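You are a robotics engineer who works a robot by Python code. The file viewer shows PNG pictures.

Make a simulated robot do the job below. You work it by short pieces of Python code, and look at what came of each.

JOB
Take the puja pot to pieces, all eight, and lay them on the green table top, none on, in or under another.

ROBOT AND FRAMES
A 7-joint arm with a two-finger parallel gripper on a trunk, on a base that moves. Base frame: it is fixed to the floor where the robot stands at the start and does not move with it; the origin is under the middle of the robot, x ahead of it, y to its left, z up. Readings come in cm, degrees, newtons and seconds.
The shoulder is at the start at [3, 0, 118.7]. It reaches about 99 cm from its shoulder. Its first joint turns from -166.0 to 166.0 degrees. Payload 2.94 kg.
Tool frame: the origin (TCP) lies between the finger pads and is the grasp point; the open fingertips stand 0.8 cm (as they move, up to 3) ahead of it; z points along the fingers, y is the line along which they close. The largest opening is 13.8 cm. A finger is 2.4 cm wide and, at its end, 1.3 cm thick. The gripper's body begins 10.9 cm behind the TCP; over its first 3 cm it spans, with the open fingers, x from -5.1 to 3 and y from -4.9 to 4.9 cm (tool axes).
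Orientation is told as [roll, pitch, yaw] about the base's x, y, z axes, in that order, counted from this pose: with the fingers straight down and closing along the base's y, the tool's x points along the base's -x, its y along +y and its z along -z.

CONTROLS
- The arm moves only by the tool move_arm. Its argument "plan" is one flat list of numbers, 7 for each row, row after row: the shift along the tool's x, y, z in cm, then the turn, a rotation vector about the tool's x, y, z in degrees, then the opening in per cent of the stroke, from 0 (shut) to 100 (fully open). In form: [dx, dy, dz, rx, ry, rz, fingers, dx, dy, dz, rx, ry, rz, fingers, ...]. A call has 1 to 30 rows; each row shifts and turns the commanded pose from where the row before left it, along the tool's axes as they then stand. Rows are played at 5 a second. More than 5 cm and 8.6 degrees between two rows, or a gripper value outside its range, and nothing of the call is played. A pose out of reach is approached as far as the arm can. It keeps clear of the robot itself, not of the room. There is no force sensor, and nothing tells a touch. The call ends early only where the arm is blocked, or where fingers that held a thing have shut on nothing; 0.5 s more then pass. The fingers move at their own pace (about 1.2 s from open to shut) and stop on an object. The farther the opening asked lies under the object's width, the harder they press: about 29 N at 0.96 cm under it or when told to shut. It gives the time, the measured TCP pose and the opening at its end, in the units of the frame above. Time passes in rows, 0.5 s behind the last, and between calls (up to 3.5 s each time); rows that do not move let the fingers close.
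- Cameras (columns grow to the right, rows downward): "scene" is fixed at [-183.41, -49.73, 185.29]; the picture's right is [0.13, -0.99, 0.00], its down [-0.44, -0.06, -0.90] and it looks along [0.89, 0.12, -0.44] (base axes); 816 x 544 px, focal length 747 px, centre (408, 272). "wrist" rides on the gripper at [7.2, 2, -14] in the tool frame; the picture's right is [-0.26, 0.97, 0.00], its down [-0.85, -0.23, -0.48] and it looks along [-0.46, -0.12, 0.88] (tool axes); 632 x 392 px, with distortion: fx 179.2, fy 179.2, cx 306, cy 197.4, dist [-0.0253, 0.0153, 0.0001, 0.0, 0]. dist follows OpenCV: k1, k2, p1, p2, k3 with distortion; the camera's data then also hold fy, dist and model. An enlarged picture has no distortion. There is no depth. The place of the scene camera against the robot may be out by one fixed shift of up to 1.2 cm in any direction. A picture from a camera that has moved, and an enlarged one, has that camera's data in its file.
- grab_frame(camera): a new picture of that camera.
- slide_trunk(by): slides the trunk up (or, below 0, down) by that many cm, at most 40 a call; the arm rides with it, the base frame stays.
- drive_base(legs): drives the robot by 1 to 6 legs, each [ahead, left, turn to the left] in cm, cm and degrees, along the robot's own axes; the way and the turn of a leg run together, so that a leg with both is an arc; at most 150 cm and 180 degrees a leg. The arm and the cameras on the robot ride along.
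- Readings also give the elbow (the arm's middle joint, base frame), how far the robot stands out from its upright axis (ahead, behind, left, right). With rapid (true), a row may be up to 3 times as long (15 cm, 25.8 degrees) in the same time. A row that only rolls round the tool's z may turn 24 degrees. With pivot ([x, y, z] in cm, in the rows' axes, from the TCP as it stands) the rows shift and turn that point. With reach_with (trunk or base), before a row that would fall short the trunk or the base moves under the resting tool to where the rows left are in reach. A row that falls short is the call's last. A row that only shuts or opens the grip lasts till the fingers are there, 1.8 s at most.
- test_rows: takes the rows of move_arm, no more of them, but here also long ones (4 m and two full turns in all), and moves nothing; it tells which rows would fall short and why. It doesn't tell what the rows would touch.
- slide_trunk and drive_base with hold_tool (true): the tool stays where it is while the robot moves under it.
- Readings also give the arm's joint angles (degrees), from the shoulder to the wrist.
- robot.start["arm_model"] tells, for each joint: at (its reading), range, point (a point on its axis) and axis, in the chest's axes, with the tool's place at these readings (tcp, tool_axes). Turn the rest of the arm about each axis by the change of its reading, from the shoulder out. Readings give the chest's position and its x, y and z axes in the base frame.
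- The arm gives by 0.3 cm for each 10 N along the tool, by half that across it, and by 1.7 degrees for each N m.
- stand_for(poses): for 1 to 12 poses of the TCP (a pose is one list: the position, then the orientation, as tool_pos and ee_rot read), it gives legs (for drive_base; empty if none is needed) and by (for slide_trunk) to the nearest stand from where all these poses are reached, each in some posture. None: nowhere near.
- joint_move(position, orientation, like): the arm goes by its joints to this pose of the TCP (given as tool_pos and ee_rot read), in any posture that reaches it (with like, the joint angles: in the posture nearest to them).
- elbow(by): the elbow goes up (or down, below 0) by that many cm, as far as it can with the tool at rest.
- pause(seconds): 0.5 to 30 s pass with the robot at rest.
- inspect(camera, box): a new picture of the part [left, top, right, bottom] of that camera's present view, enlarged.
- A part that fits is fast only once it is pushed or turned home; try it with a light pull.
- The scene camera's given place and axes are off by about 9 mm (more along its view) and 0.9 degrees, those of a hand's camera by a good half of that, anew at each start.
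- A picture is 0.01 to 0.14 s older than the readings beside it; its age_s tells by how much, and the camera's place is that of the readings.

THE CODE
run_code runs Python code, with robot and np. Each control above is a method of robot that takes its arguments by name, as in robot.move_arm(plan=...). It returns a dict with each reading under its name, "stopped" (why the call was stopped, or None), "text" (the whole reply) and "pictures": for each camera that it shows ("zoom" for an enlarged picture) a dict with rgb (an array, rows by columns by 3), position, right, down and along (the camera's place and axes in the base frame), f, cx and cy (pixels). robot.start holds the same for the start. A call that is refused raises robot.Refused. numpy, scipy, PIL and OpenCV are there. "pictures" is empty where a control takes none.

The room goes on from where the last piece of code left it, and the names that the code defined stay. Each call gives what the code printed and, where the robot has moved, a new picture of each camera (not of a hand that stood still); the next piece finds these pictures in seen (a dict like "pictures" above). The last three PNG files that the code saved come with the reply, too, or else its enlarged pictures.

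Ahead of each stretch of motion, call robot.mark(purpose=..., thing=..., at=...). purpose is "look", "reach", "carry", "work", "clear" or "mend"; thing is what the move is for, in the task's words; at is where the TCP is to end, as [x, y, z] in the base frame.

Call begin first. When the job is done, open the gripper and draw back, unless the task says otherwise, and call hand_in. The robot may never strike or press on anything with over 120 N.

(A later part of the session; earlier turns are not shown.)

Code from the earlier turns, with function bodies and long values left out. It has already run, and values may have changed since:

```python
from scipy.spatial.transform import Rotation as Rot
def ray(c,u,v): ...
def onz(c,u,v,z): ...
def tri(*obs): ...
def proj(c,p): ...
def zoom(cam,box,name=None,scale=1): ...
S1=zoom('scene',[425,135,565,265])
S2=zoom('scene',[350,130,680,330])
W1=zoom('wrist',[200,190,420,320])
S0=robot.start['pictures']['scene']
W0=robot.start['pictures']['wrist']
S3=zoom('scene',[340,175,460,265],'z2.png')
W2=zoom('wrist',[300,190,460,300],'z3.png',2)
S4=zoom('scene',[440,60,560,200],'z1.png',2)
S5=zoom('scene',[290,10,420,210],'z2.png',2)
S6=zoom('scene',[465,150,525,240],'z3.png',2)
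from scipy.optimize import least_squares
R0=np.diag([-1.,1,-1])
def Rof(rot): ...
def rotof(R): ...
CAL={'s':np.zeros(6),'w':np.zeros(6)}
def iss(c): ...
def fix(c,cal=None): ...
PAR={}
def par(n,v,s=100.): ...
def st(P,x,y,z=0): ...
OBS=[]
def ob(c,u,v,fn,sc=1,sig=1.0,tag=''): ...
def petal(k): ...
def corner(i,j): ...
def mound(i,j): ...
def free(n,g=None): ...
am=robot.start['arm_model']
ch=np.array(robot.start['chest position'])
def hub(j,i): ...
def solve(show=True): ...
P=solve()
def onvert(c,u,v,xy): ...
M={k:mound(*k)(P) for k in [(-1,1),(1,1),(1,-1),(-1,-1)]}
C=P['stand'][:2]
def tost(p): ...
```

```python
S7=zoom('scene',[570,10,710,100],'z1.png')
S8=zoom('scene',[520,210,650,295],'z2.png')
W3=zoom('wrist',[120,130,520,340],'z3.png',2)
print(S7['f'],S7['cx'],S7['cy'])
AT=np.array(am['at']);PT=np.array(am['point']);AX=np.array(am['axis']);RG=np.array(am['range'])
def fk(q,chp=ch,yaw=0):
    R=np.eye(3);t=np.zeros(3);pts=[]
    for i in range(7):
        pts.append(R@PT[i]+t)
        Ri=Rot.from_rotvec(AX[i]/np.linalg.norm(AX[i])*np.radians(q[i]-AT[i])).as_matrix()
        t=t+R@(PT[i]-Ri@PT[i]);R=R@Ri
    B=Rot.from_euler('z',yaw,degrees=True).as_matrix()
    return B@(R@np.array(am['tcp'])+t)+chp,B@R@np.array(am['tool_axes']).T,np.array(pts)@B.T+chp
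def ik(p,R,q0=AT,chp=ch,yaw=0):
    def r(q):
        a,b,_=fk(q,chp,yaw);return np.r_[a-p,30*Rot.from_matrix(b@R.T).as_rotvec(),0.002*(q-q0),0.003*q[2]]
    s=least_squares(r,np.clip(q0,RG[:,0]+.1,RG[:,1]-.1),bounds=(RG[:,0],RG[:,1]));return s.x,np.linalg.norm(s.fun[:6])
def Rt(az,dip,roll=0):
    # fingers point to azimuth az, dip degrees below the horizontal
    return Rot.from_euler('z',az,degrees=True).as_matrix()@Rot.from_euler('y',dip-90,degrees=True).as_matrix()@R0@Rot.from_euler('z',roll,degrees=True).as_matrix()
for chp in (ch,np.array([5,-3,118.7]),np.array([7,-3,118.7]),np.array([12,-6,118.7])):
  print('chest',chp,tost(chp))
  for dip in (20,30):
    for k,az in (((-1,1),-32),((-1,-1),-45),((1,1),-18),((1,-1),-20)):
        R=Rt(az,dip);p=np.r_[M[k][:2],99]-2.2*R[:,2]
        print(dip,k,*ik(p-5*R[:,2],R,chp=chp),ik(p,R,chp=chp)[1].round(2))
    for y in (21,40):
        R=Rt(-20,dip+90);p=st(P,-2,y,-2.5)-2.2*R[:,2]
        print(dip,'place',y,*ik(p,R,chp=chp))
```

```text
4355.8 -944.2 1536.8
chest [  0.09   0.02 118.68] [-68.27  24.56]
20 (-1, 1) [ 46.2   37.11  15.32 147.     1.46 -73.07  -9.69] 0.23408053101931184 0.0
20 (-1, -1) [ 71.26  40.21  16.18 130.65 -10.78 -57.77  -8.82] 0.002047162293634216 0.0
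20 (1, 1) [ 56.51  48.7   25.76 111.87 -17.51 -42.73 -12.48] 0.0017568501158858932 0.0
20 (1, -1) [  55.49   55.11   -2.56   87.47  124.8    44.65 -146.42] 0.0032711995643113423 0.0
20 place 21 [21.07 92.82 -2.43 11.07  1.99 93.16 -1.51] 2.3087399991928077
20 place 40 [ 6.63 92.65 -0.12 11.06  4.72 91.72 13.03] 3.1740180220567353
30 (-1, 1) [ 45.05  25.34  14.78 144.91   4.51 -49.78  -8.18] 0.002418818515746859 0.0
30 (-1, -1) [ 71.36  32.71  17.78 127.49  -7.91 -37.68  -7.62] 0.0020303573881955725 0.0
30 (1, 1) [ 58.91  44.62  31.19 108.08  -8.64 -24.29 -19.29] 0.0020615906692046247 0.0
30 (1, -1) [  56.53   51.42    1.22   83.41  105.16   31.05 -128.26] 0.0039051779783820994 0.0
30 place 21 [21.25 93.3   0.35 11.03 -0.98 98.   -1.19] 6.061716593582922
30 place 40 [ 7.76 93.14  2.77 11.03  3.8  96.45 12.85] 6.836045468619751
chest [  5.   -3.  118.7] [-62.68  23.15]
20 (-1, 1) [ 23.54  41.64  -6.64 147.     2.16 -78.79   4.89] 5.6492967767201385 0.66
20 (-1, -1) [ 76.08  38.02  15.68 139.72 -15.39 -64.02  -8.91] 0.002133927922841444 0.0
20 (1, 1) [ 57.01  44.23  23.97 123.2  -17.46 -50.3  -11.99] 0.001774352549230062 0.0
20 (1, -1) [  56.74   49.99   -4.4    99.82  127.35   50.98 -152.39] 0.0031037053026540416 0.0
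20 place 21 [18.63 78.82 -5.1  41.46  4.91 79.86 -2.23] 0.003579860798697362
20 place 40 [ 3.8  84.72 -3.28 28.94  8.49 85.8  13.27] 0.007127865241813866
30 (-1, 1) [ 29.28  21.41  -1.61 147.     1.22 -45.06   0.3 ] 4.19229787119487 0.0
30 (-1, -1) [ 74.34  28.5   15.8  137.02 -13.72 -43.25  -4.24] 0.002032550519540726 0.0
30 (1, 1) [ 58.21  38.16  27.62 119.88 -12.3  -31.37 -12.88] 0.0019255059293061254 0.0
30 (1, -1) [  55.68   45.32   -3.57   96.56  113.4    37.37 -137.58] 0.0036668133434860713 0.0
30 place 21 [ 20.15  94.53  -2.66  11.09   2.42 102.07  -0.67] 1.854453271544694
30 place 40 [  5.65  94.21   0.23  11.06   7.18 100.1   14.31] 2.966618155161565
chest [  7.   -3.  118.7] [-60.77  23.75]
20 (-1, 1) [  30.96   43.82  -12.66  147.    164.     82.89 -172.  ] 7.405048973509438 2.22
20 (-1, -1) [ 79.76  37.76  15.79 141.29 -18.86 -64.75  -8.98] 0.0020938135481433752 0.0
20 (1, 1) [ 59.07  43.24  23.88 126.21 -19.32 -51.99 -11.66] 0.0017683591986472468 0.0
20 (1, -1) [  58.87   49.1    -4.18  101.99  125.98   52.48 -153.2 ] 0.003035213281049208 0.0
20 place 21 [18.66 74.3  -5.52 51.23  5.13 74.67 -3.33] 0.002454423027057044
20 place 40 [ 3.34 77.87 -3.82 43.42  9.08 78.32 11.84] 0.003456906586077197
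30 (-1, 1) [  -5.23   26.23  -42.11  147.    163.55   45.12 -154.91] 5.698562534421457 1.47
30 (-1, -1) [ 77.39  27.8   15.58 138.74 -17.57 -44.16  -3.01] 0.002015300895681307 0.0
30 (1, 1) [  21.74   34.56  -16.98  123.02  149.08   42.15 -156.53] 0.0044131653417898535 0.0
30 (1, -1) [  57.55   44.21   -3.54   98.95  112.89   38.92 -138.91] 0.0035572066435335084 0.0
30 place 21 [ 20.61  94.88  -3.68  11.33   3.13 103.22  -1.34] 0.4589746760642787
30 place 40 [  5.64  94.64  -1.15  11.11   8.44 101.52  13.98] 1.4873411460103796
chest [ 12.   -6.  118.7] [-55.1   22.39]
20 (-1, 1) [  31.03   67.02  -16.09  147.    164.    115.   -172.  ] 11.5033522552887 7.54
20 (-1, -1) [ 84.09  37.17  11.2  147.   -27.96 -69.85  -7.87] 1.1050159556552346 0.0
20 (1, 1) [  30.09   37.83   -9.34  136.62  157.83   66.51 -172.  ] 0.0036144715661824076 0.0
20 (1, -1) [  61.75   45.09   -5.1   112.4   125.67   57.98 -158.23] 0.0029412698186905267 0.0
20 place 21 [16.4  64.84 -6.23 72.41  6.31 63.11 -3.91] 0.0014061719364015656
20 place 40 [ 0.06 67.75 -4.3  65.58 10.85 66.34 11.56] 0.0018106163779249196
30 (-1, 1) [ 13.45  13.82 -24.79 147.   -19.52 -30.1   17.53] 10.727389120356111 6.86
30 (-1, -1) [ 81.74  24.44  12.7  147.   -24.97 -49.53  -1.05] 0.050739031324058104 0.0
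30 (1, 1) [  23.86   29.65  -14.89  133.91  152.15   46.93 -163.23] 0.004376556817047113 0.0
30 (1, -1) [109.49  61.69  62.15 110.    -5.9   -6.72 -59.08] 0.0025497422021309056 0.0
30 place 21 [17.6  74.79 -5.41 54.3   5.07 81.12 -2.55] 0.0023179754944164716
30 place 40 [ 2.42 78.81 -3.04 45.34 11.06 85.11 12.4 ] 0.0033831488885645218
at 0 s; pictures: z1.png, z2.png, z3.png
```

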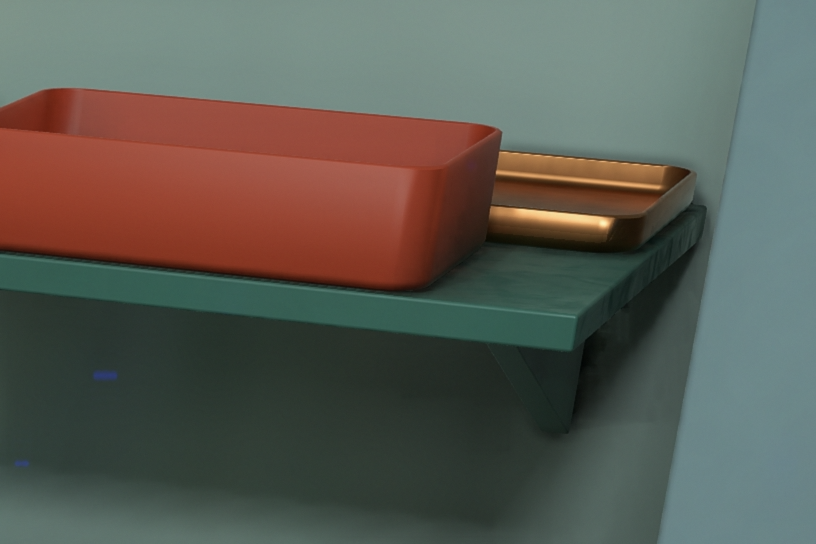

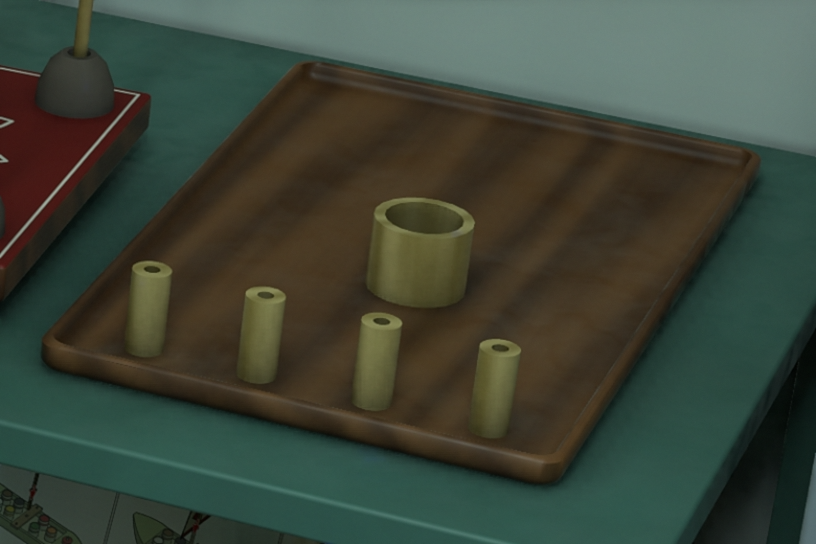

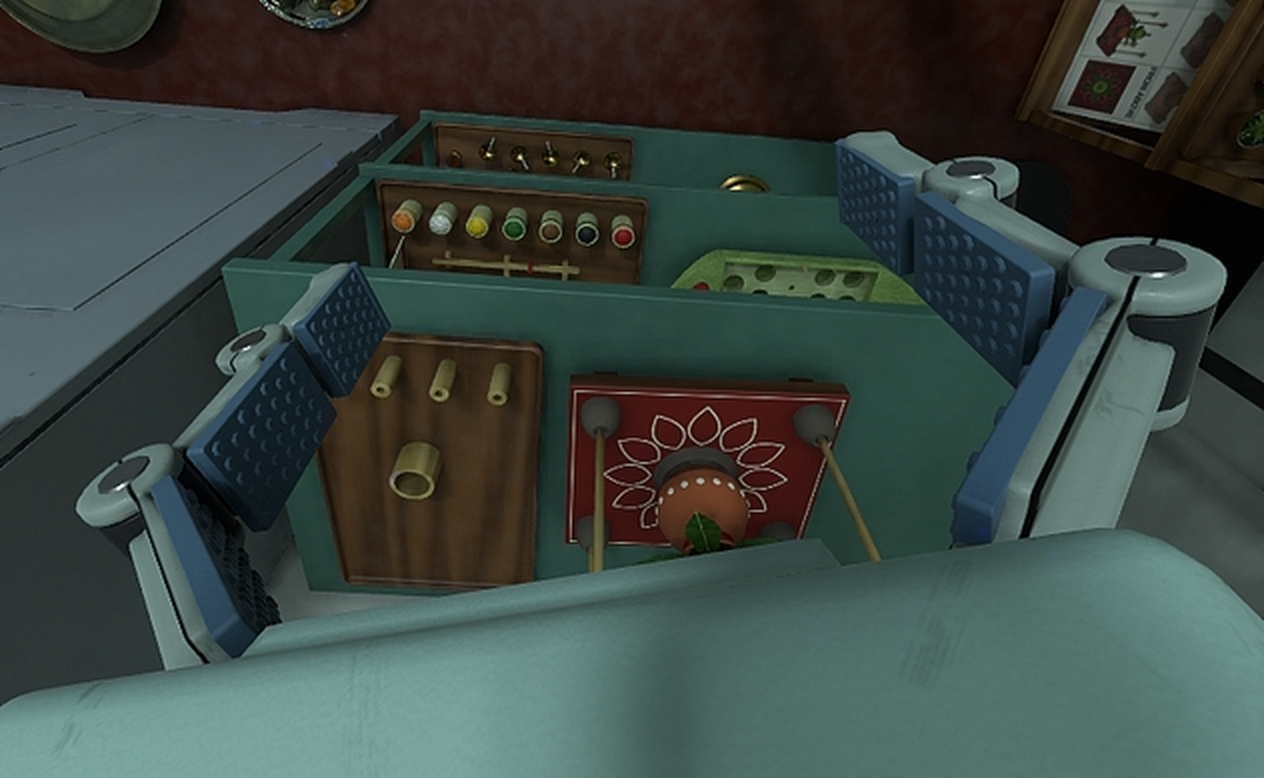

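```python
from scipy.spatial.transform import Slerp
CUR={'p':np.array(robot.start['tool_pos'],float),'R':Rof(robot.start['ee_rot']),'g':100.}
def mkrows(wps,cur=None,smooth=2.5):
    """wps: (p,R,g,cm per row[,deg per row]); None keeps the value"""
    cur=cur or CUR
    ps=[cur['p']];Rs=[cur['R']];gs=[cur['g']];T=[0]
    for w in wps:
        p=ps[-1] if w[0] is None else np.array(w[0],float);R=Rs[-1] if w[1] is None else w[1];g=gs[-1] if w[2] is None else w[2]
        v=w[3];om=w[4] if len(w)>4 else 8.0
        a=np.degrees(Rot.from_matrix(Rs[-1].T@R).magnitude())
        T.append(T[-1]+max(np.linalg.norm(p-ps[-1])/v,a/om,0.3));ps.append(p);Rs.append(R);gs.append(g)
    T=np.array(T);ps=np.array(ps);sl=Slerp(T,Rot.from_matrix(Rs))
    n=int(np.ceil(T[-1]+smooth));out=[];pp,Rp=ps[0],Rs[0];poses=[]
    for i in range(1,n+1):
        t=i*(T[-1]+smooth)/n;ts=np.clip(t-np.linspace(0,smooth,15),0,T[-1])
        p=np.array([np.interp(ts,T,ps[:,k]).mean() for k in range(3)]);R=sl(ts).mean().as_matrix();g=float(np.clip(np.interp(ts,T,gs).mean(),0,100))
        out.append(list(Rp.T@(p-pp))+list(np.degrees(Rot.from_matrix(Rp.T@R).as_rotvec()))+[round(g,2)]);pp,Rp=p,R;poses.append((p,R))
    return out,{'p':pp,'R':Rp,'g':gs[-1]},poses
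def flat(rows): return [float(x) for r in rows for x in r]
def longrows(poses,cur=None):
    cur=cur or CUR;pp,Rp=cur['p'],cur['R'];out=[]
    for w in poses:
        p=pp if w[0] is None else np.array(w[0],float);R=Rp if w[1] is None else w[1]
        out.append(list(Rp.T@(p-pp))+list(np.degrees(Rot.from_matrix(Rp.T@R).as_rotvec()))+[50]);pp,Rp=p,R
    return flat(out)
def test(poses):
    r=robot.test_rows(plan=longrows(poses));print(r['text']);return r
LAST={}
def play(rows,end):
    r=robot.move_arm(plan=flat(rows));LAST.clear();LAST.update(r)
    e=np.array(r['tool_pos'])-end['p'];ea=np.degrees(Rot.from_matrix(Rof(r['ee_rot'])@end['R'].T).as_rotvec())
    print(len(rows),'rows; stopped',r['stopped'],'pos',r['tool_pos'],'err',e,ea,'grip',r['grip_width'],'q',r['joint angles'],'chest',r['chest position'])
    if r['stopped']:
        CUR.update(p=np.array(r['tool_pos']),R=Rof(r['ee_rot']),g=end['g']);raise RuntimeError(r['text'])
    CUR.update(end);return r
def go(wps,smooth=2.5,then=None,first=None):
    cur=dict(CUR);pre=[]
    if first is not None: pre=[[0]*6+[first]];cur['g']=first
    rows,end,_=mkrows(wps,cur,smooth)
    rows=pre+rows
    if then is not None: rows.append([0]*6+[then]);end['g']=then
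    assert len(rows)<=30,len(rows)
    return play(rows,end)
UP=np.array([0,0,1.])
print('fan hub',onvert(S5,407/2,765/2,onz(fix(S0),296,361,3)),onz(fix(S0),296,361,3),tost(onz(fix(S0),296,361,3)))
for z in (140,145,150): print('shelf',z,tost(onz(fix(S7),706,206,z)),tost(onz(fix(S7),576,316,z)))
seq=[]
for k,az,x in (((-1,1),-32,-2),((-1,-1),-45,-7),((1,1),-20,-12),((1,-1),-20,-17)):
    R=Rt(az,35);p=np.r_[M[k][:2],99]-2.0*R[:,2]
    Rp=Rt(70,125);pp=st(P,x,35.5,-2.3)-2*Rp[:,2]
    seq+=[(p-6*R[:,2],R),(p,R),(p+6*UP,R),(pp+8*UP,Rp),(pp,Rp),(pp+8*UP,Rp)]
    if len(seq)<=12:
        try: test(seq)
        except Exception as e: print(e)
```

```text
fan hub (np.float64(97.7), np.float64(1.32)) [83.07 36.94  3.  ] [-0.21 84.7 ]
shelf 140 [ 60.04 -47.91] [ 19.92 -46.49]
shelf 145 [ 27.19 -51.23] [ -8.33 -49.97]
shelf 150 [ -5.66 -54.55] [-36.57 -53.46]
every row is in reach
every row is in reach
at 0 s; pictures: scene, wrist
```

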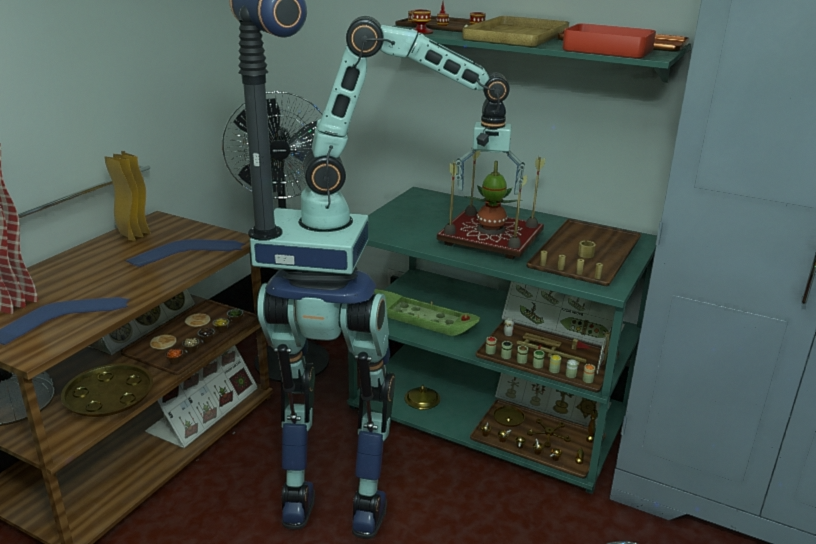

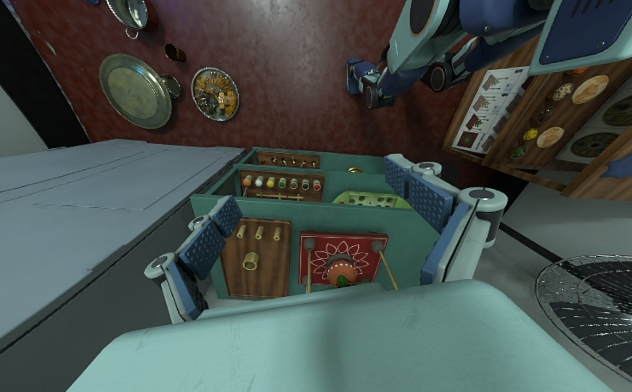

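```python
k=(-1,1);TH=30
RA=Rt(-35,TH);pa=np.r_[M[k][:2]+[0,-0.25],99]-2.0*RA[:,2]
wps=[(pa-5*RA[:,2]+[-2,-2,2],RA,40,4.2),(pa-4.5*RA[:,2],RA,35,1.5)]
rows,end,_=mkrows(wps)
t=robot.test_rows(plan=flat(rows));print(t['text'])
if 'every row' in t['text']:
    robot.mark(purpose='reach',thing='arrow of the puja pot (near left)',at=[float(x) for x in pa])
    go(wps)
    WA=robot.grab_frame(camera='wrist')['pictures']['wrist']
    WA1=zoom('wrist',[120,10,440,208],'z1.png',2)
    WA2=zoom('wrist',[160,130,400,310],'z2.png',2)
    SA=zoom('scene',[385,125,555,260],'z3.png',2)
```

```text
every row is in reach
15 rows; stopped None pos [47.54, -27.17, 102.28] err [-0.04 -0.01  0.03] [ 0.24 -0.17 -0.08] grip 4.87 q [-37.5, 69.4, -75.5, 143.4, 157.1, 59.6, -102.8] chest [0.09, 0.02, 118.72]
at 6 s; pictures: scene, wrist, z1.png, z2.png, z3.png
```

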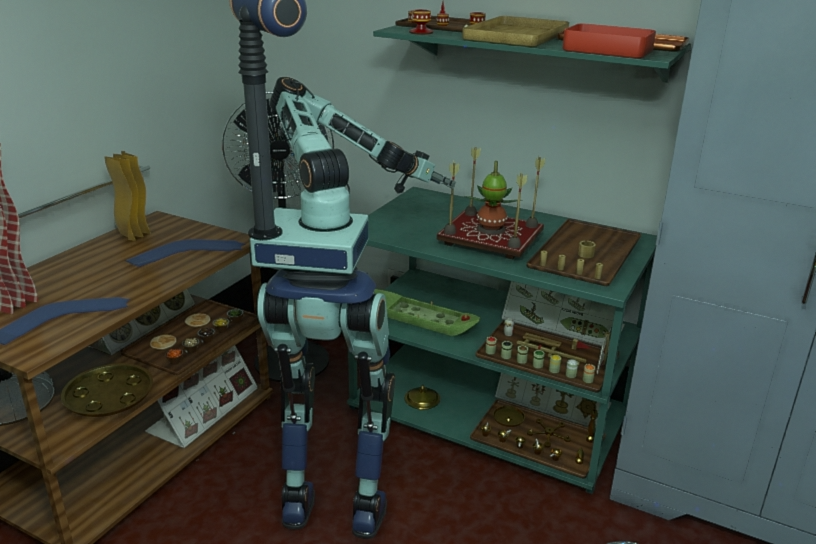

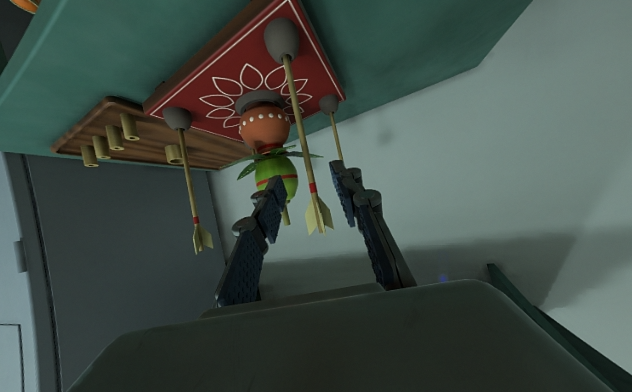

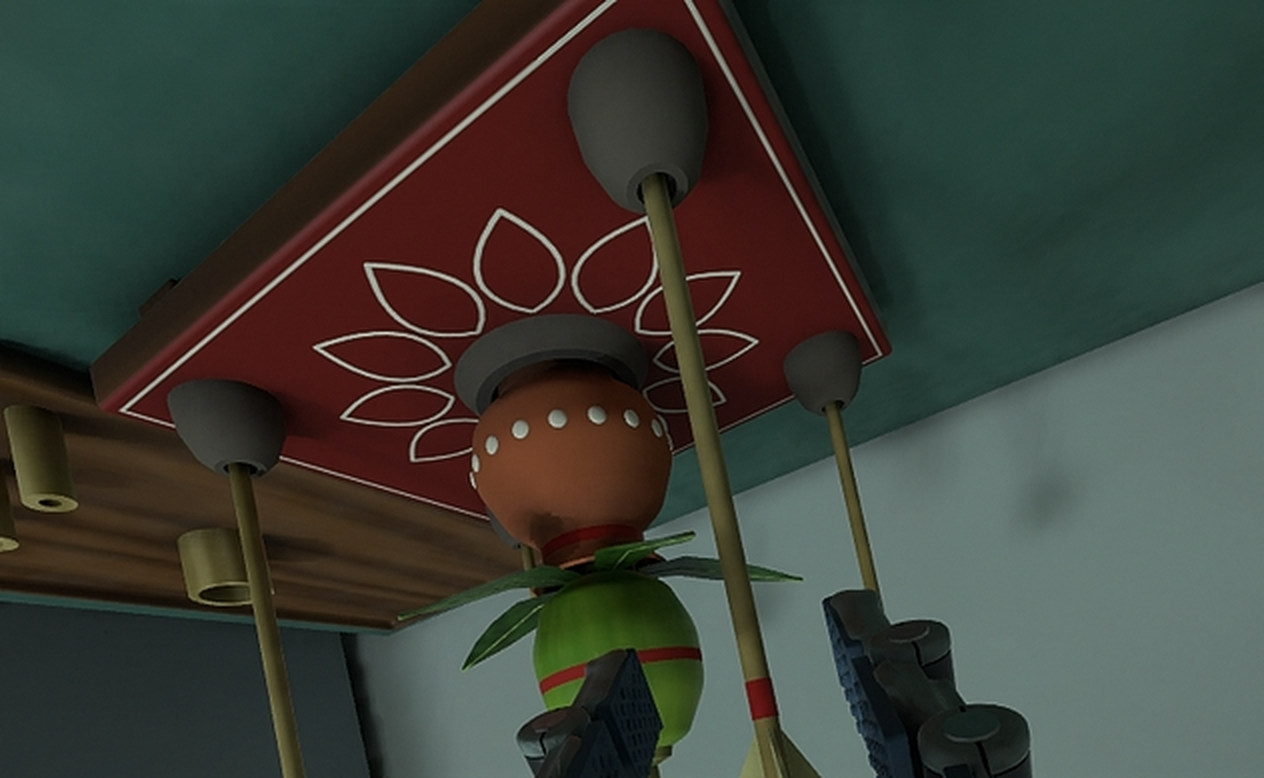

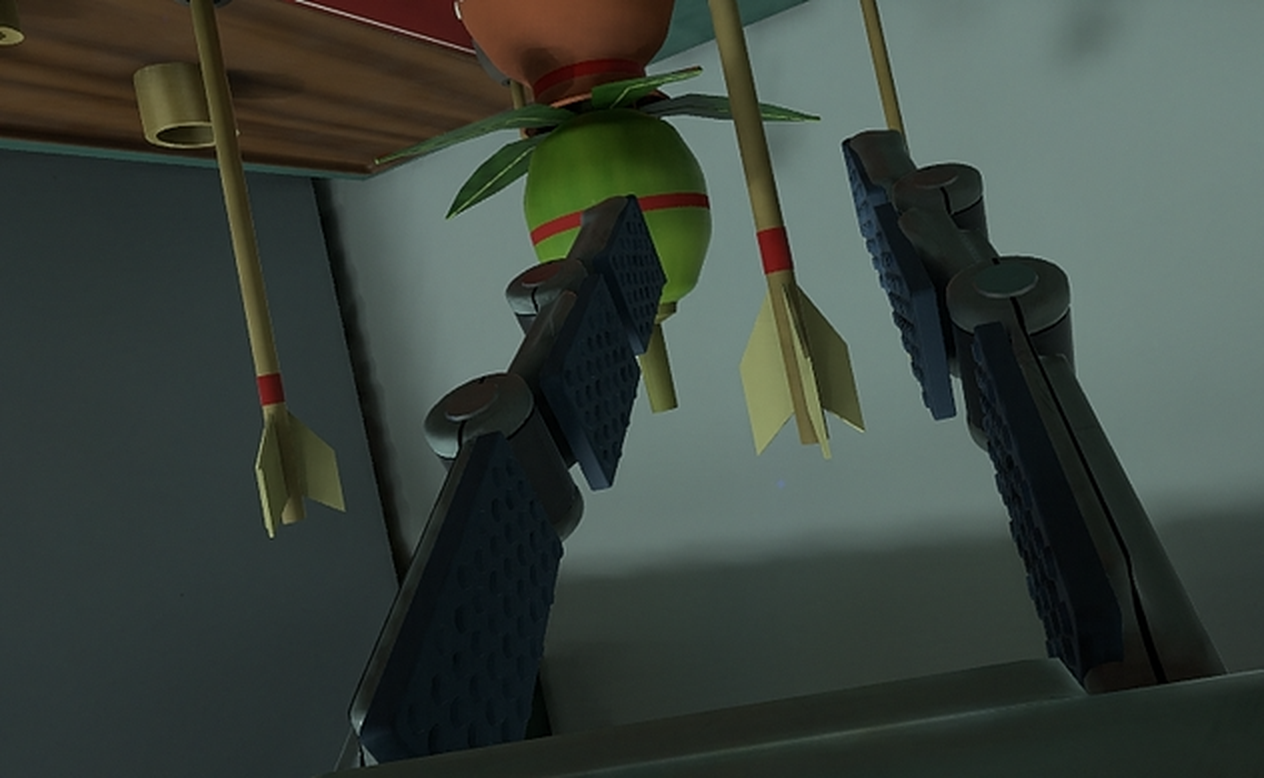

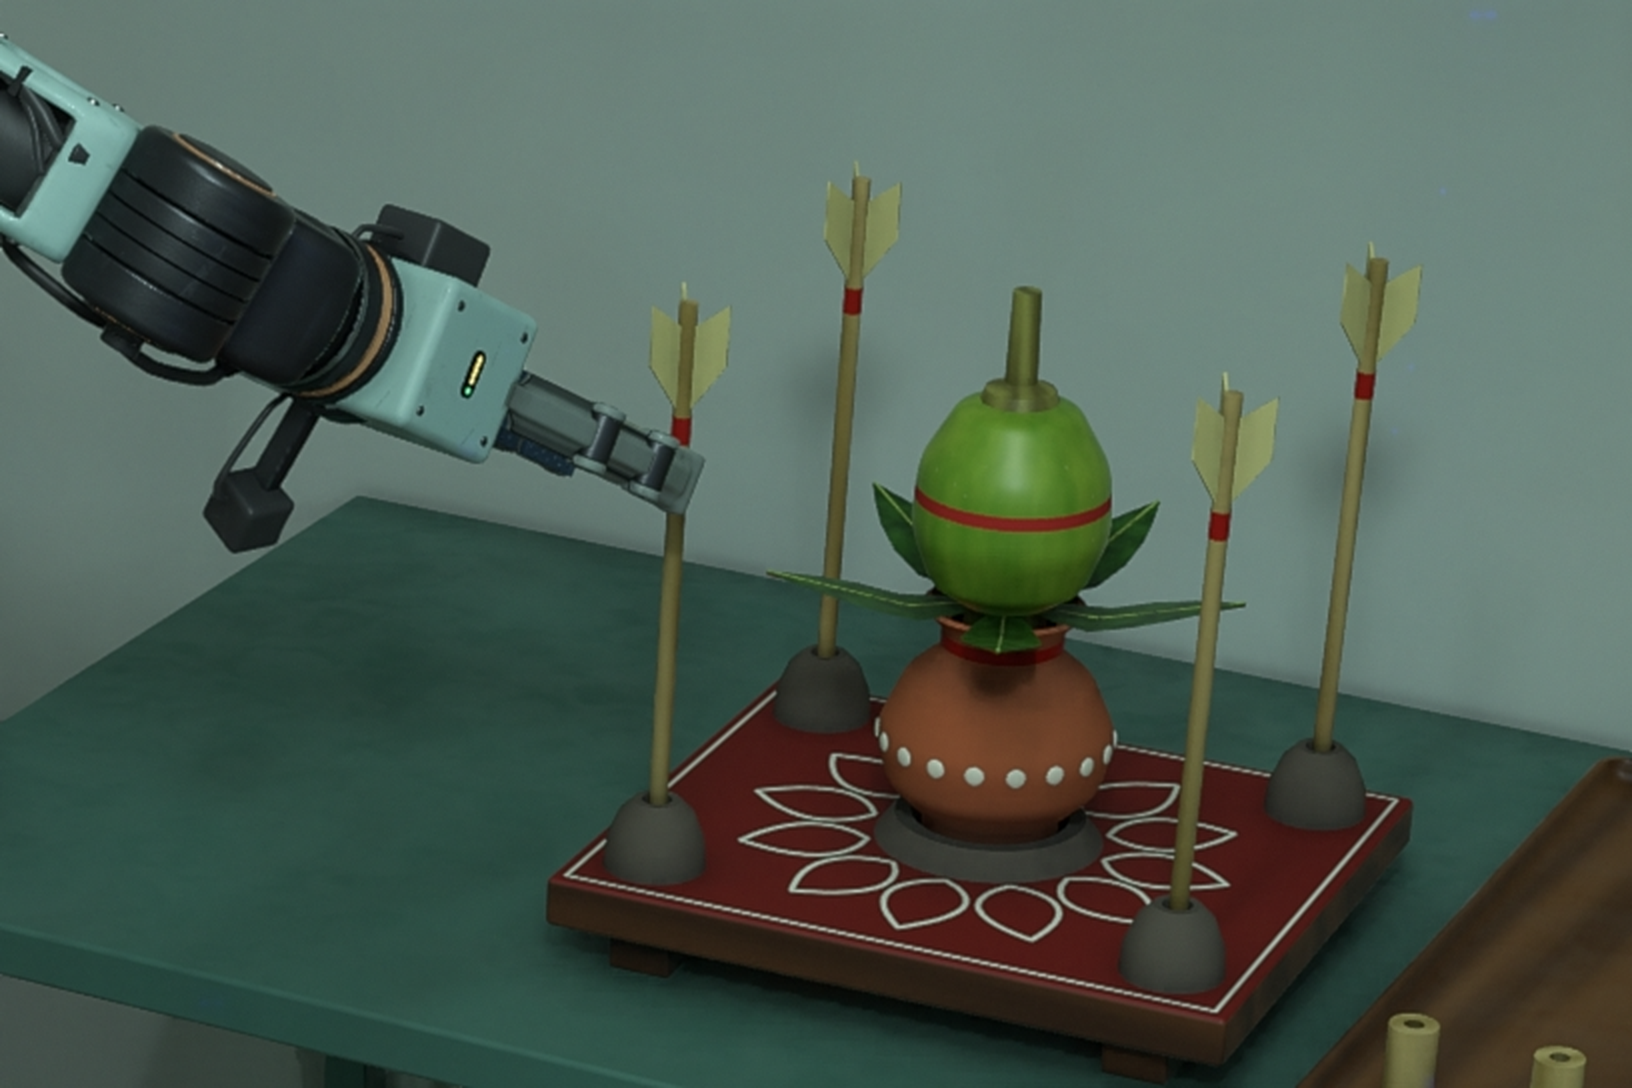

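```python
print(LAST['elbow'])
for k,uv in {1:(500,210),0:(365,264),-1:(315,347),-2:(342,418),-3:(413,460),3:(739,272),4:(757,341),5:(724,402)}.items(): ob(WA1,*uv,petal(k),2,tag='WAp%d'%k)
ob(WA1,121,411,corner(-1,-1),2);ob(WA1,881,355,corner(1,1),2)
ob(WA1,657,186,mound(-1,1),2,1.5);ob(WA1,238,467,mound(-1,-1),2,1.5);ob(WA1,832,405,mound(1,1),2,1.5)
ob(WA1,50,503,free('h1'),2)
ob(WA2,774,251,free('bNL',[52,-30,102]),2);ob(S6,311,342,free('bNL'),2,1.5)
ob(WA2,270,389,free('bNR',[45,-52,102]),2);ob(SA,1219,525,free('bNR'),2)
ob(WA2,820,118,free('lfL',[55,-34,95]),2);ob(SA,767,573,free('lfL'),2)
ob(WA2,375,163,free('lfR',[55,-53,95]),2)
ob(WA2,665,408,free('stem',[57,-44,107]),2);ob(SA,1027,290,free('stem'),2)
OBS[:]=[o for o in OBS if not (o[0] is WA2 and abs(o[1]-409.75)<.01) and not (o[0] is WA2 and abs(o[1]-187.25)<.01)]
ob(WA2,702,70,free('lfL'),2,2)
ob(WA2,447,218,free('lfR'),2);ob(SA,1246,605,free('lfR'),2)
ob(WA2,375,163,free('lfF',[48,-44,95]),2);ob(S6,787,678,free('lfF'),2,2)
TA=(np.array(LAST['tool_pos']),Rof(LAST['ee_rot']))
par('tip',[1.15,3.0],0.2)
ob(WA2,634,196,lambda P:TA[0]+TA[1]@[P['tip'][0],-2.5,P['tip'][1]],2,2,'tipl');ob(WA2,843,141,lambda P:TA[0]+TA[1]@[P['tip'][0],2.5,P['tip'][1]],2,2,'tipr')
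ob(SA,705,457,lambda P:TA[0]+TA[1]@[-P['tip'][0],-2.6,P['tip'][1]],2,2,'Stip1');ob(SA,683,512,lambda P:TA[0]+TA[1]@[P['tip'][0],-2.6,P['tip'][1]],2,2,'Stip2')
ob(SA,358,496,free('tBL',[103,-10,79]),2,1.5);ob(WA,478,66,free('tBL'),1,1)
ob(S1,196,459,free('ft1',[50,-28,79]));ob(W2,607,297,free('ft1'),2)
ob(S1,485,519,free('ft2',[42,-52,79]));ob(W2,117,280,free('ft2'),2);ob(WA1,139,310,free('ft2'),2)
ob(S1,451,512,free('ft3',[43,-49,79]));ob(W2,172,282,free('ft3'),2);ob(WA1,171,277,free('ft3'),2)
P=solve()
print('band in tool',TA[1].T@(P['bNL']-TA[0]))
M={k:mound(*k)(P) for k in [(-1,1),(1,1),(1,-1),(-1,-1)]};print(M)
```

```text
[32.04, 18.2, 130.53]
s [-0.42 -0.89 -1.45  0.6  -0.03  2.39] +- [0.1  0.13 0.11 0.49 0.41 0.51]
w [-0.36 -0.18 -0.26 -0.08  0.31 -0.1 ] +- [0.13 0.1  0.11 0.08 0.11 0.1 ]
stand [ 58.33 -43.72  82.09 -17.28] +- [0.13 0.12 0.12 0.14]
line [12.29 14.38] +- [0.06 0.05]
petal [10.74] +- [0.03]
hub [4.83 4.12 3.  ] +- [0.59 1.19 0.61]
mound [ 9.53 11.51  2.96] +- [0.07 0.05 0.05]
cup [ 50.19 -75.71  82.91] +- [0.31 0.21 0.25]
h1 [ 40.22 -61.57  83.22] +- [0.11 0.14 0.16]
bNL [ 52.23 -30.22 101.64] +- [0.16 0.12 0.1 ]
bNR [ 45.46 -52.17 101.62] +- [0.09 0.13 0.11]
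lfL [ 55.05 -33.84  94.65] +- [0.24 0.13 0.14]
lfR [ 55.3  -53.65  94.61] +- [0.14 0.15 0.13]
stem [ 58.42 -43.69 106.42] +- [0.15 0.14 0.11]
lfF [ 47.9  -43.86  94.72] +- [0.12 0.14 0.12]
tip [1.07 3.17] +- [0.09 0.17]
tBL [107.92  -9.05  77.19] +- [7.34 0.92 2.67]
ft1 [ 50.78 -28.33  78.11] +- [0.32 0.13 0.22]
ft2 [ 43.32 -52.    78.26] +- [0.13 0.12 0.15]
ft3 [ 44.08 -49.32  78.27] +- [0.13 0.12 0.15]
rms 0.5002311491237914 []
band in tool [-2.24  0.19  5.16]
{(-1, 1): array([ 52.65, -29.9 ,  85.05]), (1, 1): array([ 70.86, -35.56,  85.05]), (1, -1): array([ 64.02, -57.54,  85.05]), (-1, -1): array([ 45.81, -51.88,  85.05])}
at 6 s; pictures: none, as the robot has not moved
```

```python
ZT=78.27
def L(x): return [float(v) for v in x]
def arrowpt(m,b,z): return m+(b-m)*(z-m[2])/(b[2]-m[2])
ga=arrowpt(M[(-1,1)],P['bNL'],98.6);pa=ga-2.0*RA[:,2]
robot.mark(purpose='reach',thing='arrow of the puja pot (near left)',at=L(pa))
r=go([(pa,RA,25,1.6)],smooth=1.5,then=0)
assert 0.3<r['grip_width']<1.2
robot.mark(purpose='work',thing='arrow of the puja pot (near left)',at=L(pa+6*UP))
r=go([(pa+3*UP,RA,0,1.0),(pa+6.5*UP,RA,0,2.0)],smooth=1.5)
SB=zoom('scene',[385,115,555,260],'z1.png',2)
WB=zoom('wrist',[150,10,470,260],'z2.png',2)
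```

```text
6 rows; stopped None pos [50.8, -29.06, 99.63] err [-0.09  0.11  0.03] [ 0.11 -0.45  0.01] grip 0.8 q [-33.0, 73.8, -71.3, 136.1, 160.8, 58.2, -101.7] chest [0.1, 0.02, 118.72]
7 rows; stopped None pos [50.71, -29.06, 106.13] err [-0.18  0.11  0.03] [ 0.02 -0.14  0.17] grip 0.76 q [-36.2, 64.4, -80.1, 137.0, 148.7, 53.6, -100.4] chest [-0.07, -0.06, 118.71]
at 11 s; pictures: scene, wrist, z1.png, z2.png
```

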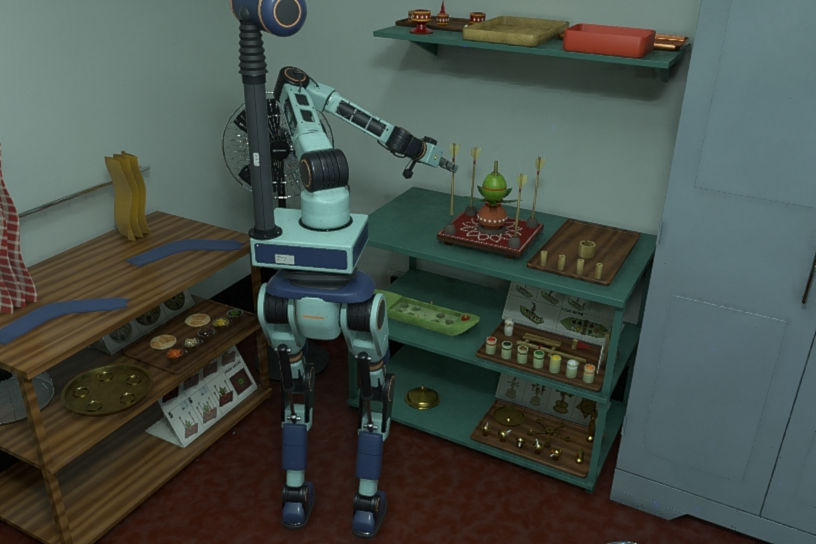

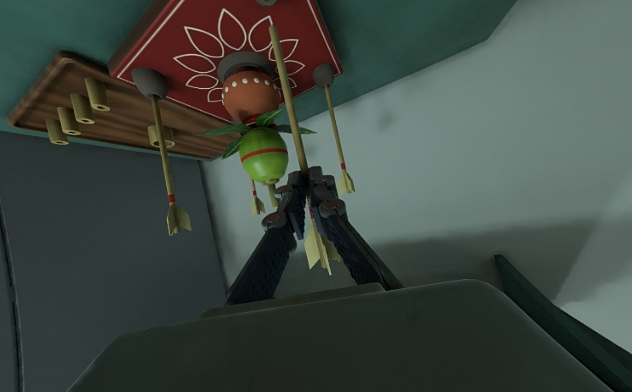

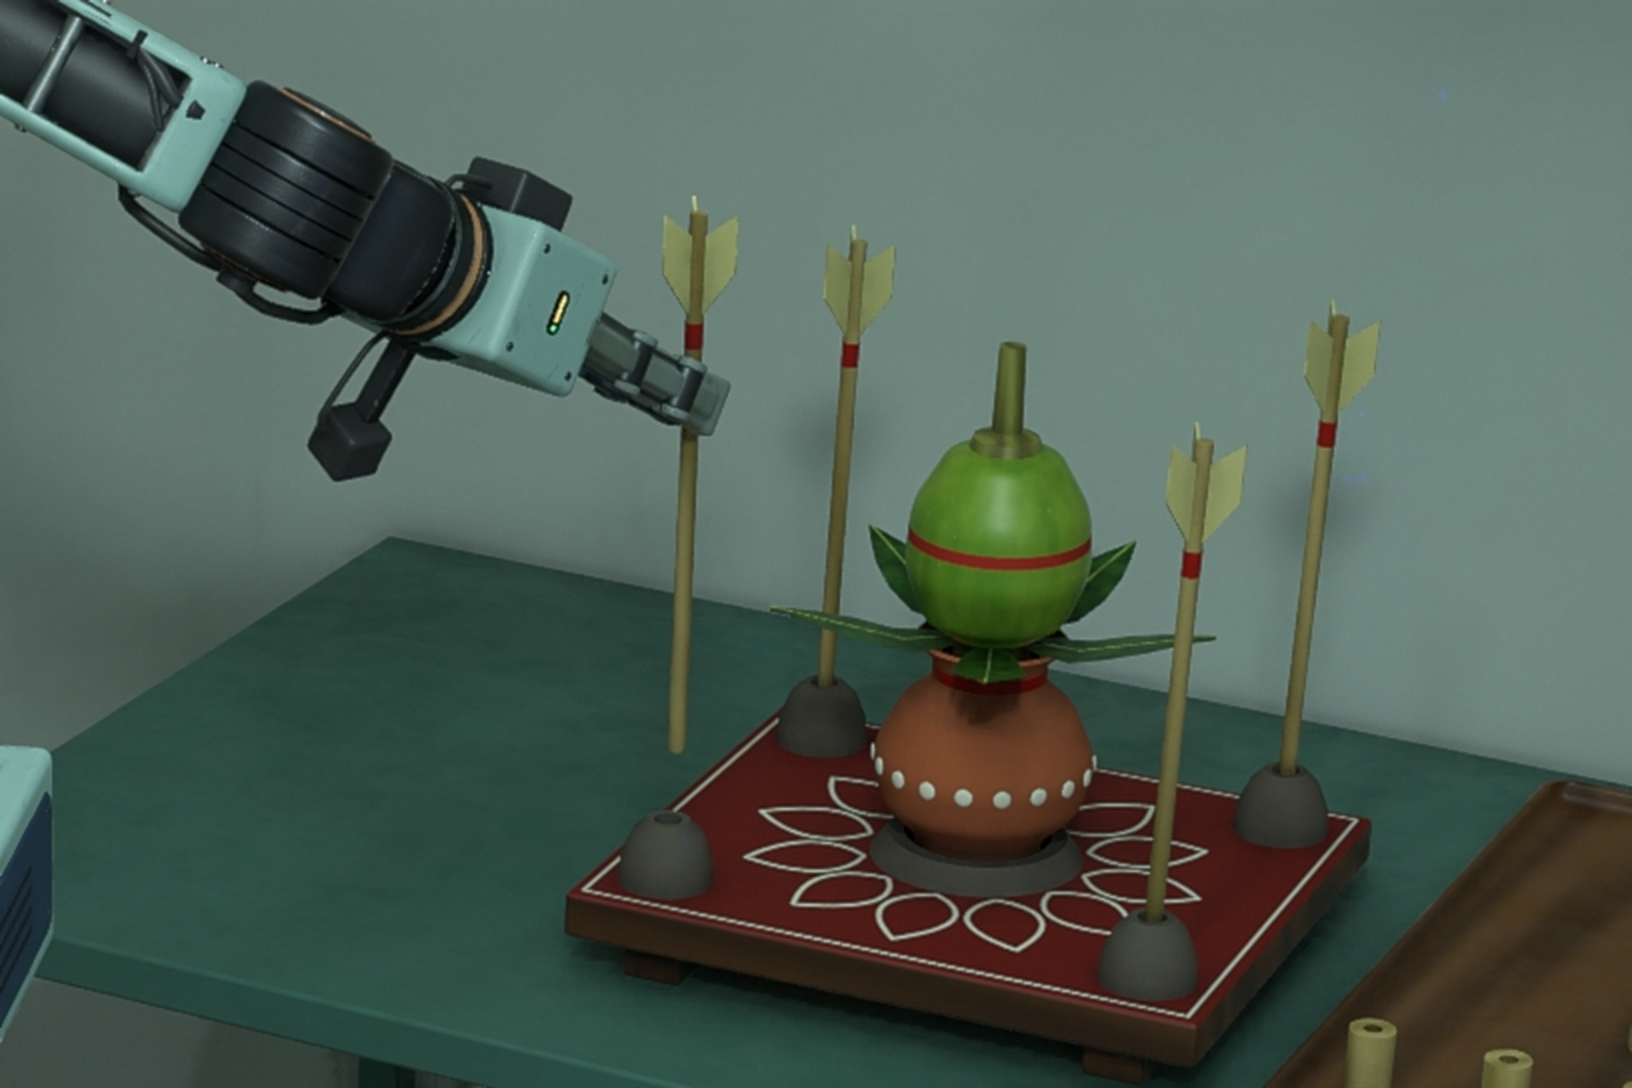

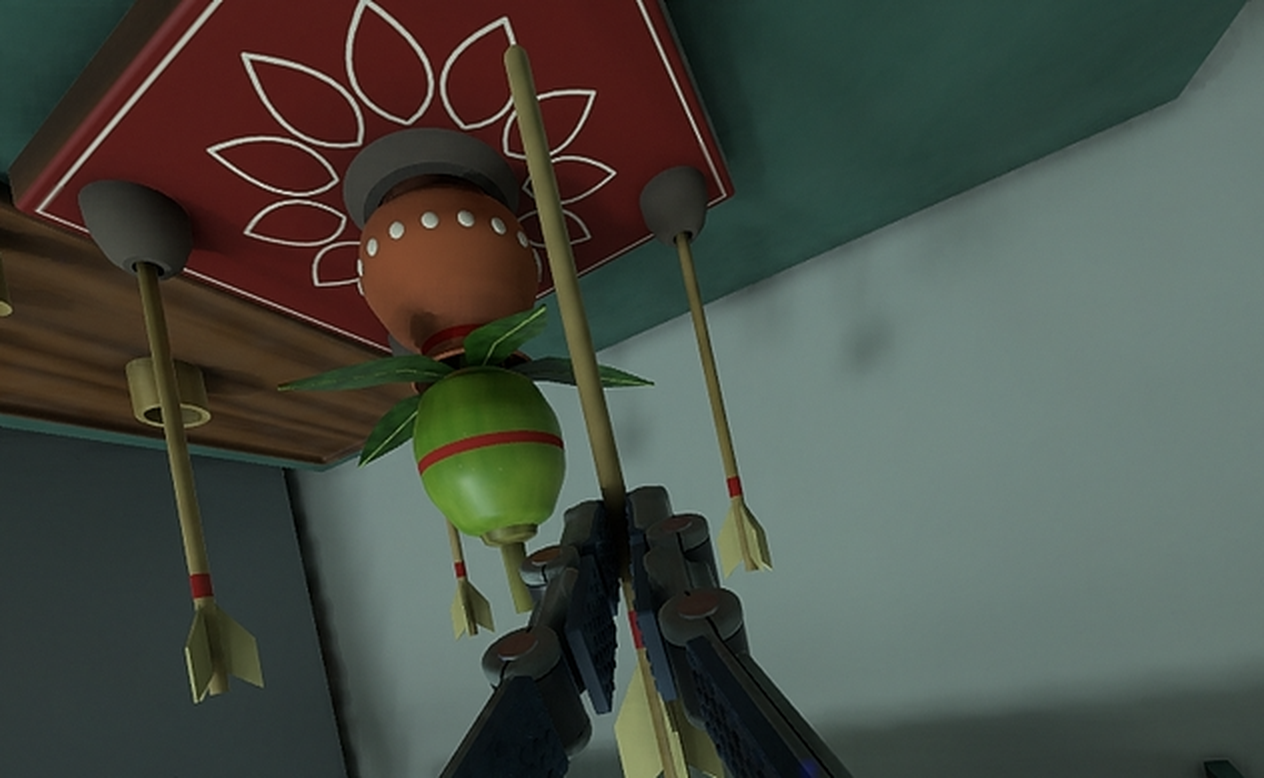

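```python
TB=(np.array(LAST['tool_pos']),Rof(LAST['ee_rot']))
for k,uv in {2:(507,18),0:(243,54),-1:(208,150),-2:(245,233),-3:(314,285),3:(595,91),4:(615,171),5:(589,238)}.items(): ob(WB,*uv,petal(k),2,tag='WBp%d'%k)
ob(WB,37,211,corner(-1,-1),2);ob(WB,726,197,corner(1,1),2)
ob(WB,201,586,free('bNR'),2)
ob(WB,734,486,free('bFL',[70,-36,101]),2);ob(SA,853,300,free('bFL'),2)
ob(WB,460,569,free('bFR',[64,-58,101]),2);ob(SA,1365,385,free('bFR'),2)
ob(WB,1180,97,free('tBL'),2)
ob(WB,546,306,free('lfL'),2,2);ob(WB,359,466,free('lfR'),2);ob(WB,277,388,free('lfF'),2)
P=solve(False)
for n in ('stand','bNR','bFL','bFR','tBL','ft1','ft2','ft3'): print(n,P[n])
def T2(*o): return tri(*[(fix(c),(u+.5)/2-.5,(v+.5)/2-.5) for c,u,v in o])
def intool(p,T): return T[1].T@(p-T[0])
def onplane(c,u,v,p,n):
    o,d=ray(fix(c),u,v);return o+d*((p-o)@n)/(d@n)
tip=T2((SB,677,752),(WB,515,48));print(tip,intool(tip[0],TB))
bd=T2((SB,694,335),(WB,642,629));print(bd,intool(bd[0],TB))
print('top',intool(onplane(SB,699/2,213/2,TB[0],TB[1][:,1]),TB))
print('fingertips',[intool(onplane(SB,u/2,v/2,TB[0]-0.5*TB[1][:,1],TB[1][:,1]),TB) for u,v in ((732,382),(711,434))])
print('fan edge',tri((fix(S0),334,143),(fix(W0),535,287)),'hub',tri((fix(S0),280,140),(fix(W0),615,305)))
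for z in (95,100,105,110): print(z,onz(fix(S0),334,143,z),onz(fix(W0),535,287,z),onz(fix(W0),545,320,z))
for n,(c,u,v) in dict(BL=(S3,488,70),L=(S3,218,243),F=(S3,218,393),F2=(S3,816,518),B=(S3,790,130),Fw=(W2,0,95/2),Fw2=(W2,880/2,158/2),Lw=(WA,530,2)).items():
    p=onz(fix(c),u,v,ZT);print(n,p,tost(p))
SF=zoom('scene',[215,80,345,205],'z1.png',1)
```

```text
rms 0.6310300988822966 [(68, 'Stip1', array([-2.8,  1.3]))]
stand [ 58.42 -43.85  82.1  -17.46]
bNR [ 45.47 -52.25 101.61]
bFL [ 70.35 -36.06 101.66]
bFR [ 63.48 -58.   101.65]
tBL [106.17  -9.53  77.92]
ft1 [ 50.95 -28.44  78.09]
ft2 [ 43.49 -52.09  78.2 ]
ft3 [ 44.25 -49.41  78.22]
(array([ 52.45, -30.26,  88.51]), [0.02, 0.02]) [14.23 -0.02 10.61]
(array([ 52.1 , -30.23, 108.1 ]), [0.02, 0.02]) [-2.61 -0.16  0.58]
top [-7.36 -0.   -1.94]
fingertips [array([-1.54, -0.5 ,  3.93]), array([ 0.9 , -0.5 ,  3.87])]
fan edge (array([69.54, 12.11, 99.83]), [6.1, 6.1]) hub (array([89.8 , 39.95, 94.71]), [4.52, 4.52])
95 [104.04  22.71  95.  ] [66.93  8.81 95.  ] [85.89 16.44 95.  ]
100 [ 88.04  18.66 100.  ] [ 57.43   1.16 100.  ] [ 73.52   7.64 100.  ]
105 [ 72.05  14.6  105.  ] [ 47.93  -6.48 105.  ] [ 61.15  -1.17 105.  ]
110 [ 56.05  10.55 110.  ] [ 38.43 -14.13 110.  ] [ 48.78  -9.97 110.  ]
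BL [105.23  -9.74  78.27] [34.42 46.58]
L [71.62  2.12 78.27] [-1.21 47.81]
F [49.59 -2.31 78.27] [-20.89  36.97]
F2 [ 39.44 -37.28  78.27] [-20.07   0.57]
B [ 97.81 -30.87  78.27] [33.68 24.2 ]
Fw [ 31.52 -54.49  78.27] [-22.47 -18.23]
Fw2 [ 45.63 -15.4   78.27] [-20.74  23.3 ]
Lw [89.52 -4.34 78.27] [17.81 47.02]
at 11 s; pictures: z1.png
```

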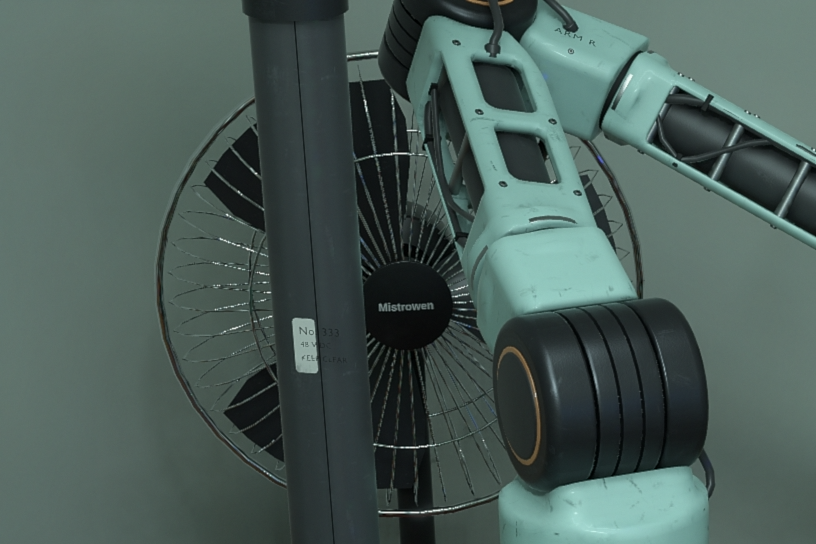

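```python
ZT=78.22
M={k:mound(*k)(P) for k in [(-1,1),(1,1),(1,-1),(-1,-1)]}
def stp(x,y,h): p=st(P,x,y);p[2]=ZT+h;return p
def dseg(X,a,b):
    t=np.clip((X-a)@(b-a)/((b-a)@(b-a)),0,1);return np.linalg.norm(X-a-t[:,None]*(b-a),axis=1)
def dbox(X,c,h,yaw):
    Q=np.abs((X-c)@Rot.from_euler('z',yaw,degrees=True).as_matrix())-h
    return np.linalg.norm(np.maximum(Q,0),axis=1)+np.minimum(Q.max(1),0)
def dcyl(X,c,r,h):
    Q=np.c_[np.linalg.norm(X[:,:2]-c[:2],axis=1)-r,np.abs(X[:,2]-c[2])-h]
    return np.linalg.norm(np.maximum(Q,0),axis=1)+np.minimum(Q.max(1),0)
def arrowobs(a,b):
    u=(b-a)/np.linalg.norm(b-a)
    return lambda X:np.minimum(dseg(X,a,b)-.4,dseg(X,b+3*u,b+4.5*u)-2.2)
C=P['stand'][:2].copy()
OB={'table':lambda X:dbox(X,stp(6,-1,-20),np.array([27.5,49,20]),-20),
 'stand':lambda X:dbox(X,stp(0,0,1.95),np.array([13,15.1,1.95]),-17.46),
 'mounds':lambda X:np.min([dcyl(X,m-1.5*UP,2,1.5) for m in M.values()],axis=0),
 'NR':arrowobs(M[(-1,-1)],P['bNR']),'FL':arrowobs(M[(1,1)],P['bFL']),'FR':arrowobs(M[(1,-1)],P['bFR']),
 'coco':lambda X:np.minimum(dseg(X,np.r_[C,96.5],np.r_[C,98])-4.1,dseg(X,np.r_[C,100],np.r_[C,106])-.7),
 'leaves':lambda X:dcyl(X,np.r_[C,94],10.5,1),'pot':lambda X:dcyl(X,np.r_[C,87.5],5,5.5)}
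def handpts(g):
    w=g*.138/2;tz=3-(7-np.sqrt(49-(w-1.8)**2));pts=[]
    for s in (-1,1):
        for x in (-1.2,0,1.2):
            for z in (0,-1,-2): pts+=[[x,s*w,tz+z],[x,s*(w+1.3),tz+z]]
            for z in (-3,-4.5,-6,-7.5): pts+=[[x,s*w,tz+z],[x,s*(w+2.7),tz+z]]
    for x in (-5.1,-2,0,3):
        for y in (-4.9,-2.5,0,2.5,4.9):
            for z in np.arange(-10.9,-32,-2.5): pts.append([x,y,z])
    for x in (5.5,9.5):
        for y in (0,4):
            for z in (-13,-17): pts.append([x,y,z])
    return np.array(pts)
def check(wps,held=None,smooth=2.5,skip=(),cur=None,reach=True):
    rows,end,poses=mkrows(wps,cur,smooth);out={}
    for i,(p,R) in enumerate(poses):
        for nm,pts in (('hand',handpts(rows[i][6])),('held',held)):
            if pts is None: continue
            X=pts@R.T+p
            for n,f in OB.items():
                if n in skip: continue
                d=f(X).min()
                if d<out.get((nm,n),(4,))[0]: out[(nm,n)]=(round(float(d),2),i)
    print(len(rows),'rows',out)
    if reach:
        t=robot.test_rows(plan=flat(rows))['text'];print(t);return 'every row' in t
    return end
HA=np.linspace([14.23,0,10.61],[-7.3,0,-2.2],26)
RP=Rt(70,118);gp=stp(-10.3,35.3,1.6);pp=gp-2.13*RP[:,2]
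wps=[(pp+7*UP,RP,0,4,8),(pp+2*UP,RP,0,2.5),(pp,RP,0,1)]
check(wps,HA)
```

```text
23 rows {('held', 'mounds'): (1.68, 2), ('held', 'stand'): (3.34, 4), ('hand', 'table'): (0.48, 22), ('held', 'table'): (0.79, 22)}
every row is in reach
at 11 s; pictures: scene, wrist
```

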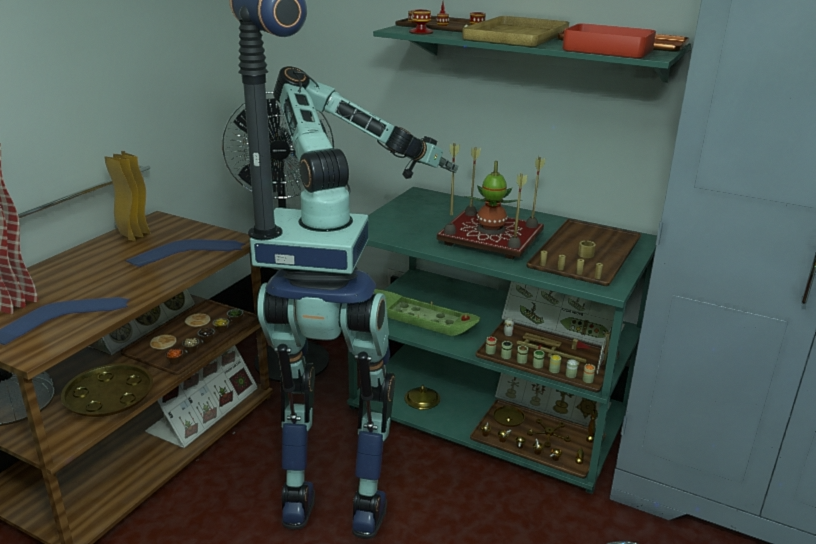

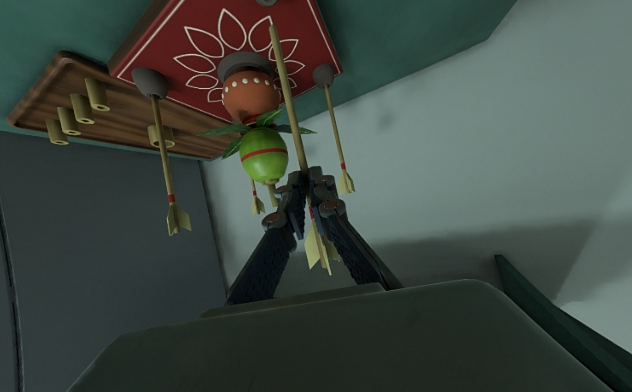

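```python
def mix(R1,R2,t): return Slerp([0,1],Rot.from_matrix([R1,R2]))(t).as_matrix()
mid=CUR['p']*.55+(pp+7*UP)*.45+5.5*UP
wps=[(mid,mix(RA,RP,.45),0,4,8),(pp+7*UP,RP,0,4,8),(pp+2*UP,RP,0,2.5),(pp,RP,0,1)]
if check(wps,HA):
    robot.mark(purpose='carry',thing='arrow of the puja pot (near left)',at=L(pp))
    go(wps)
    SB=zoom('scene',[340,170,470,270],'z1.png',1)
    WB=zoom('wrist',[150,10,470,260],'z2.png',2)
```

```text
23 rows {('held', 'mounds'): (2.95, 2), ('held', 'stand'): (3.67, 19), ('hand', 'table'): (0.48, 22), ('held', 'table'): (0.79, 22)}
every row is in reach
23 rows; stopped None pos [59.53, -6.08, 81.71] err [-0.    0.06  0.01] [0.22 0.01 0.05] grip 0.76 q [-38.3, 93.4, -72.7, 68.6, 57.6, 69.9, -90.9] chest [-0.03, -0.01, 119.14]
at 16 s; pictures: scene, wrist, z1.png, z2.png
```

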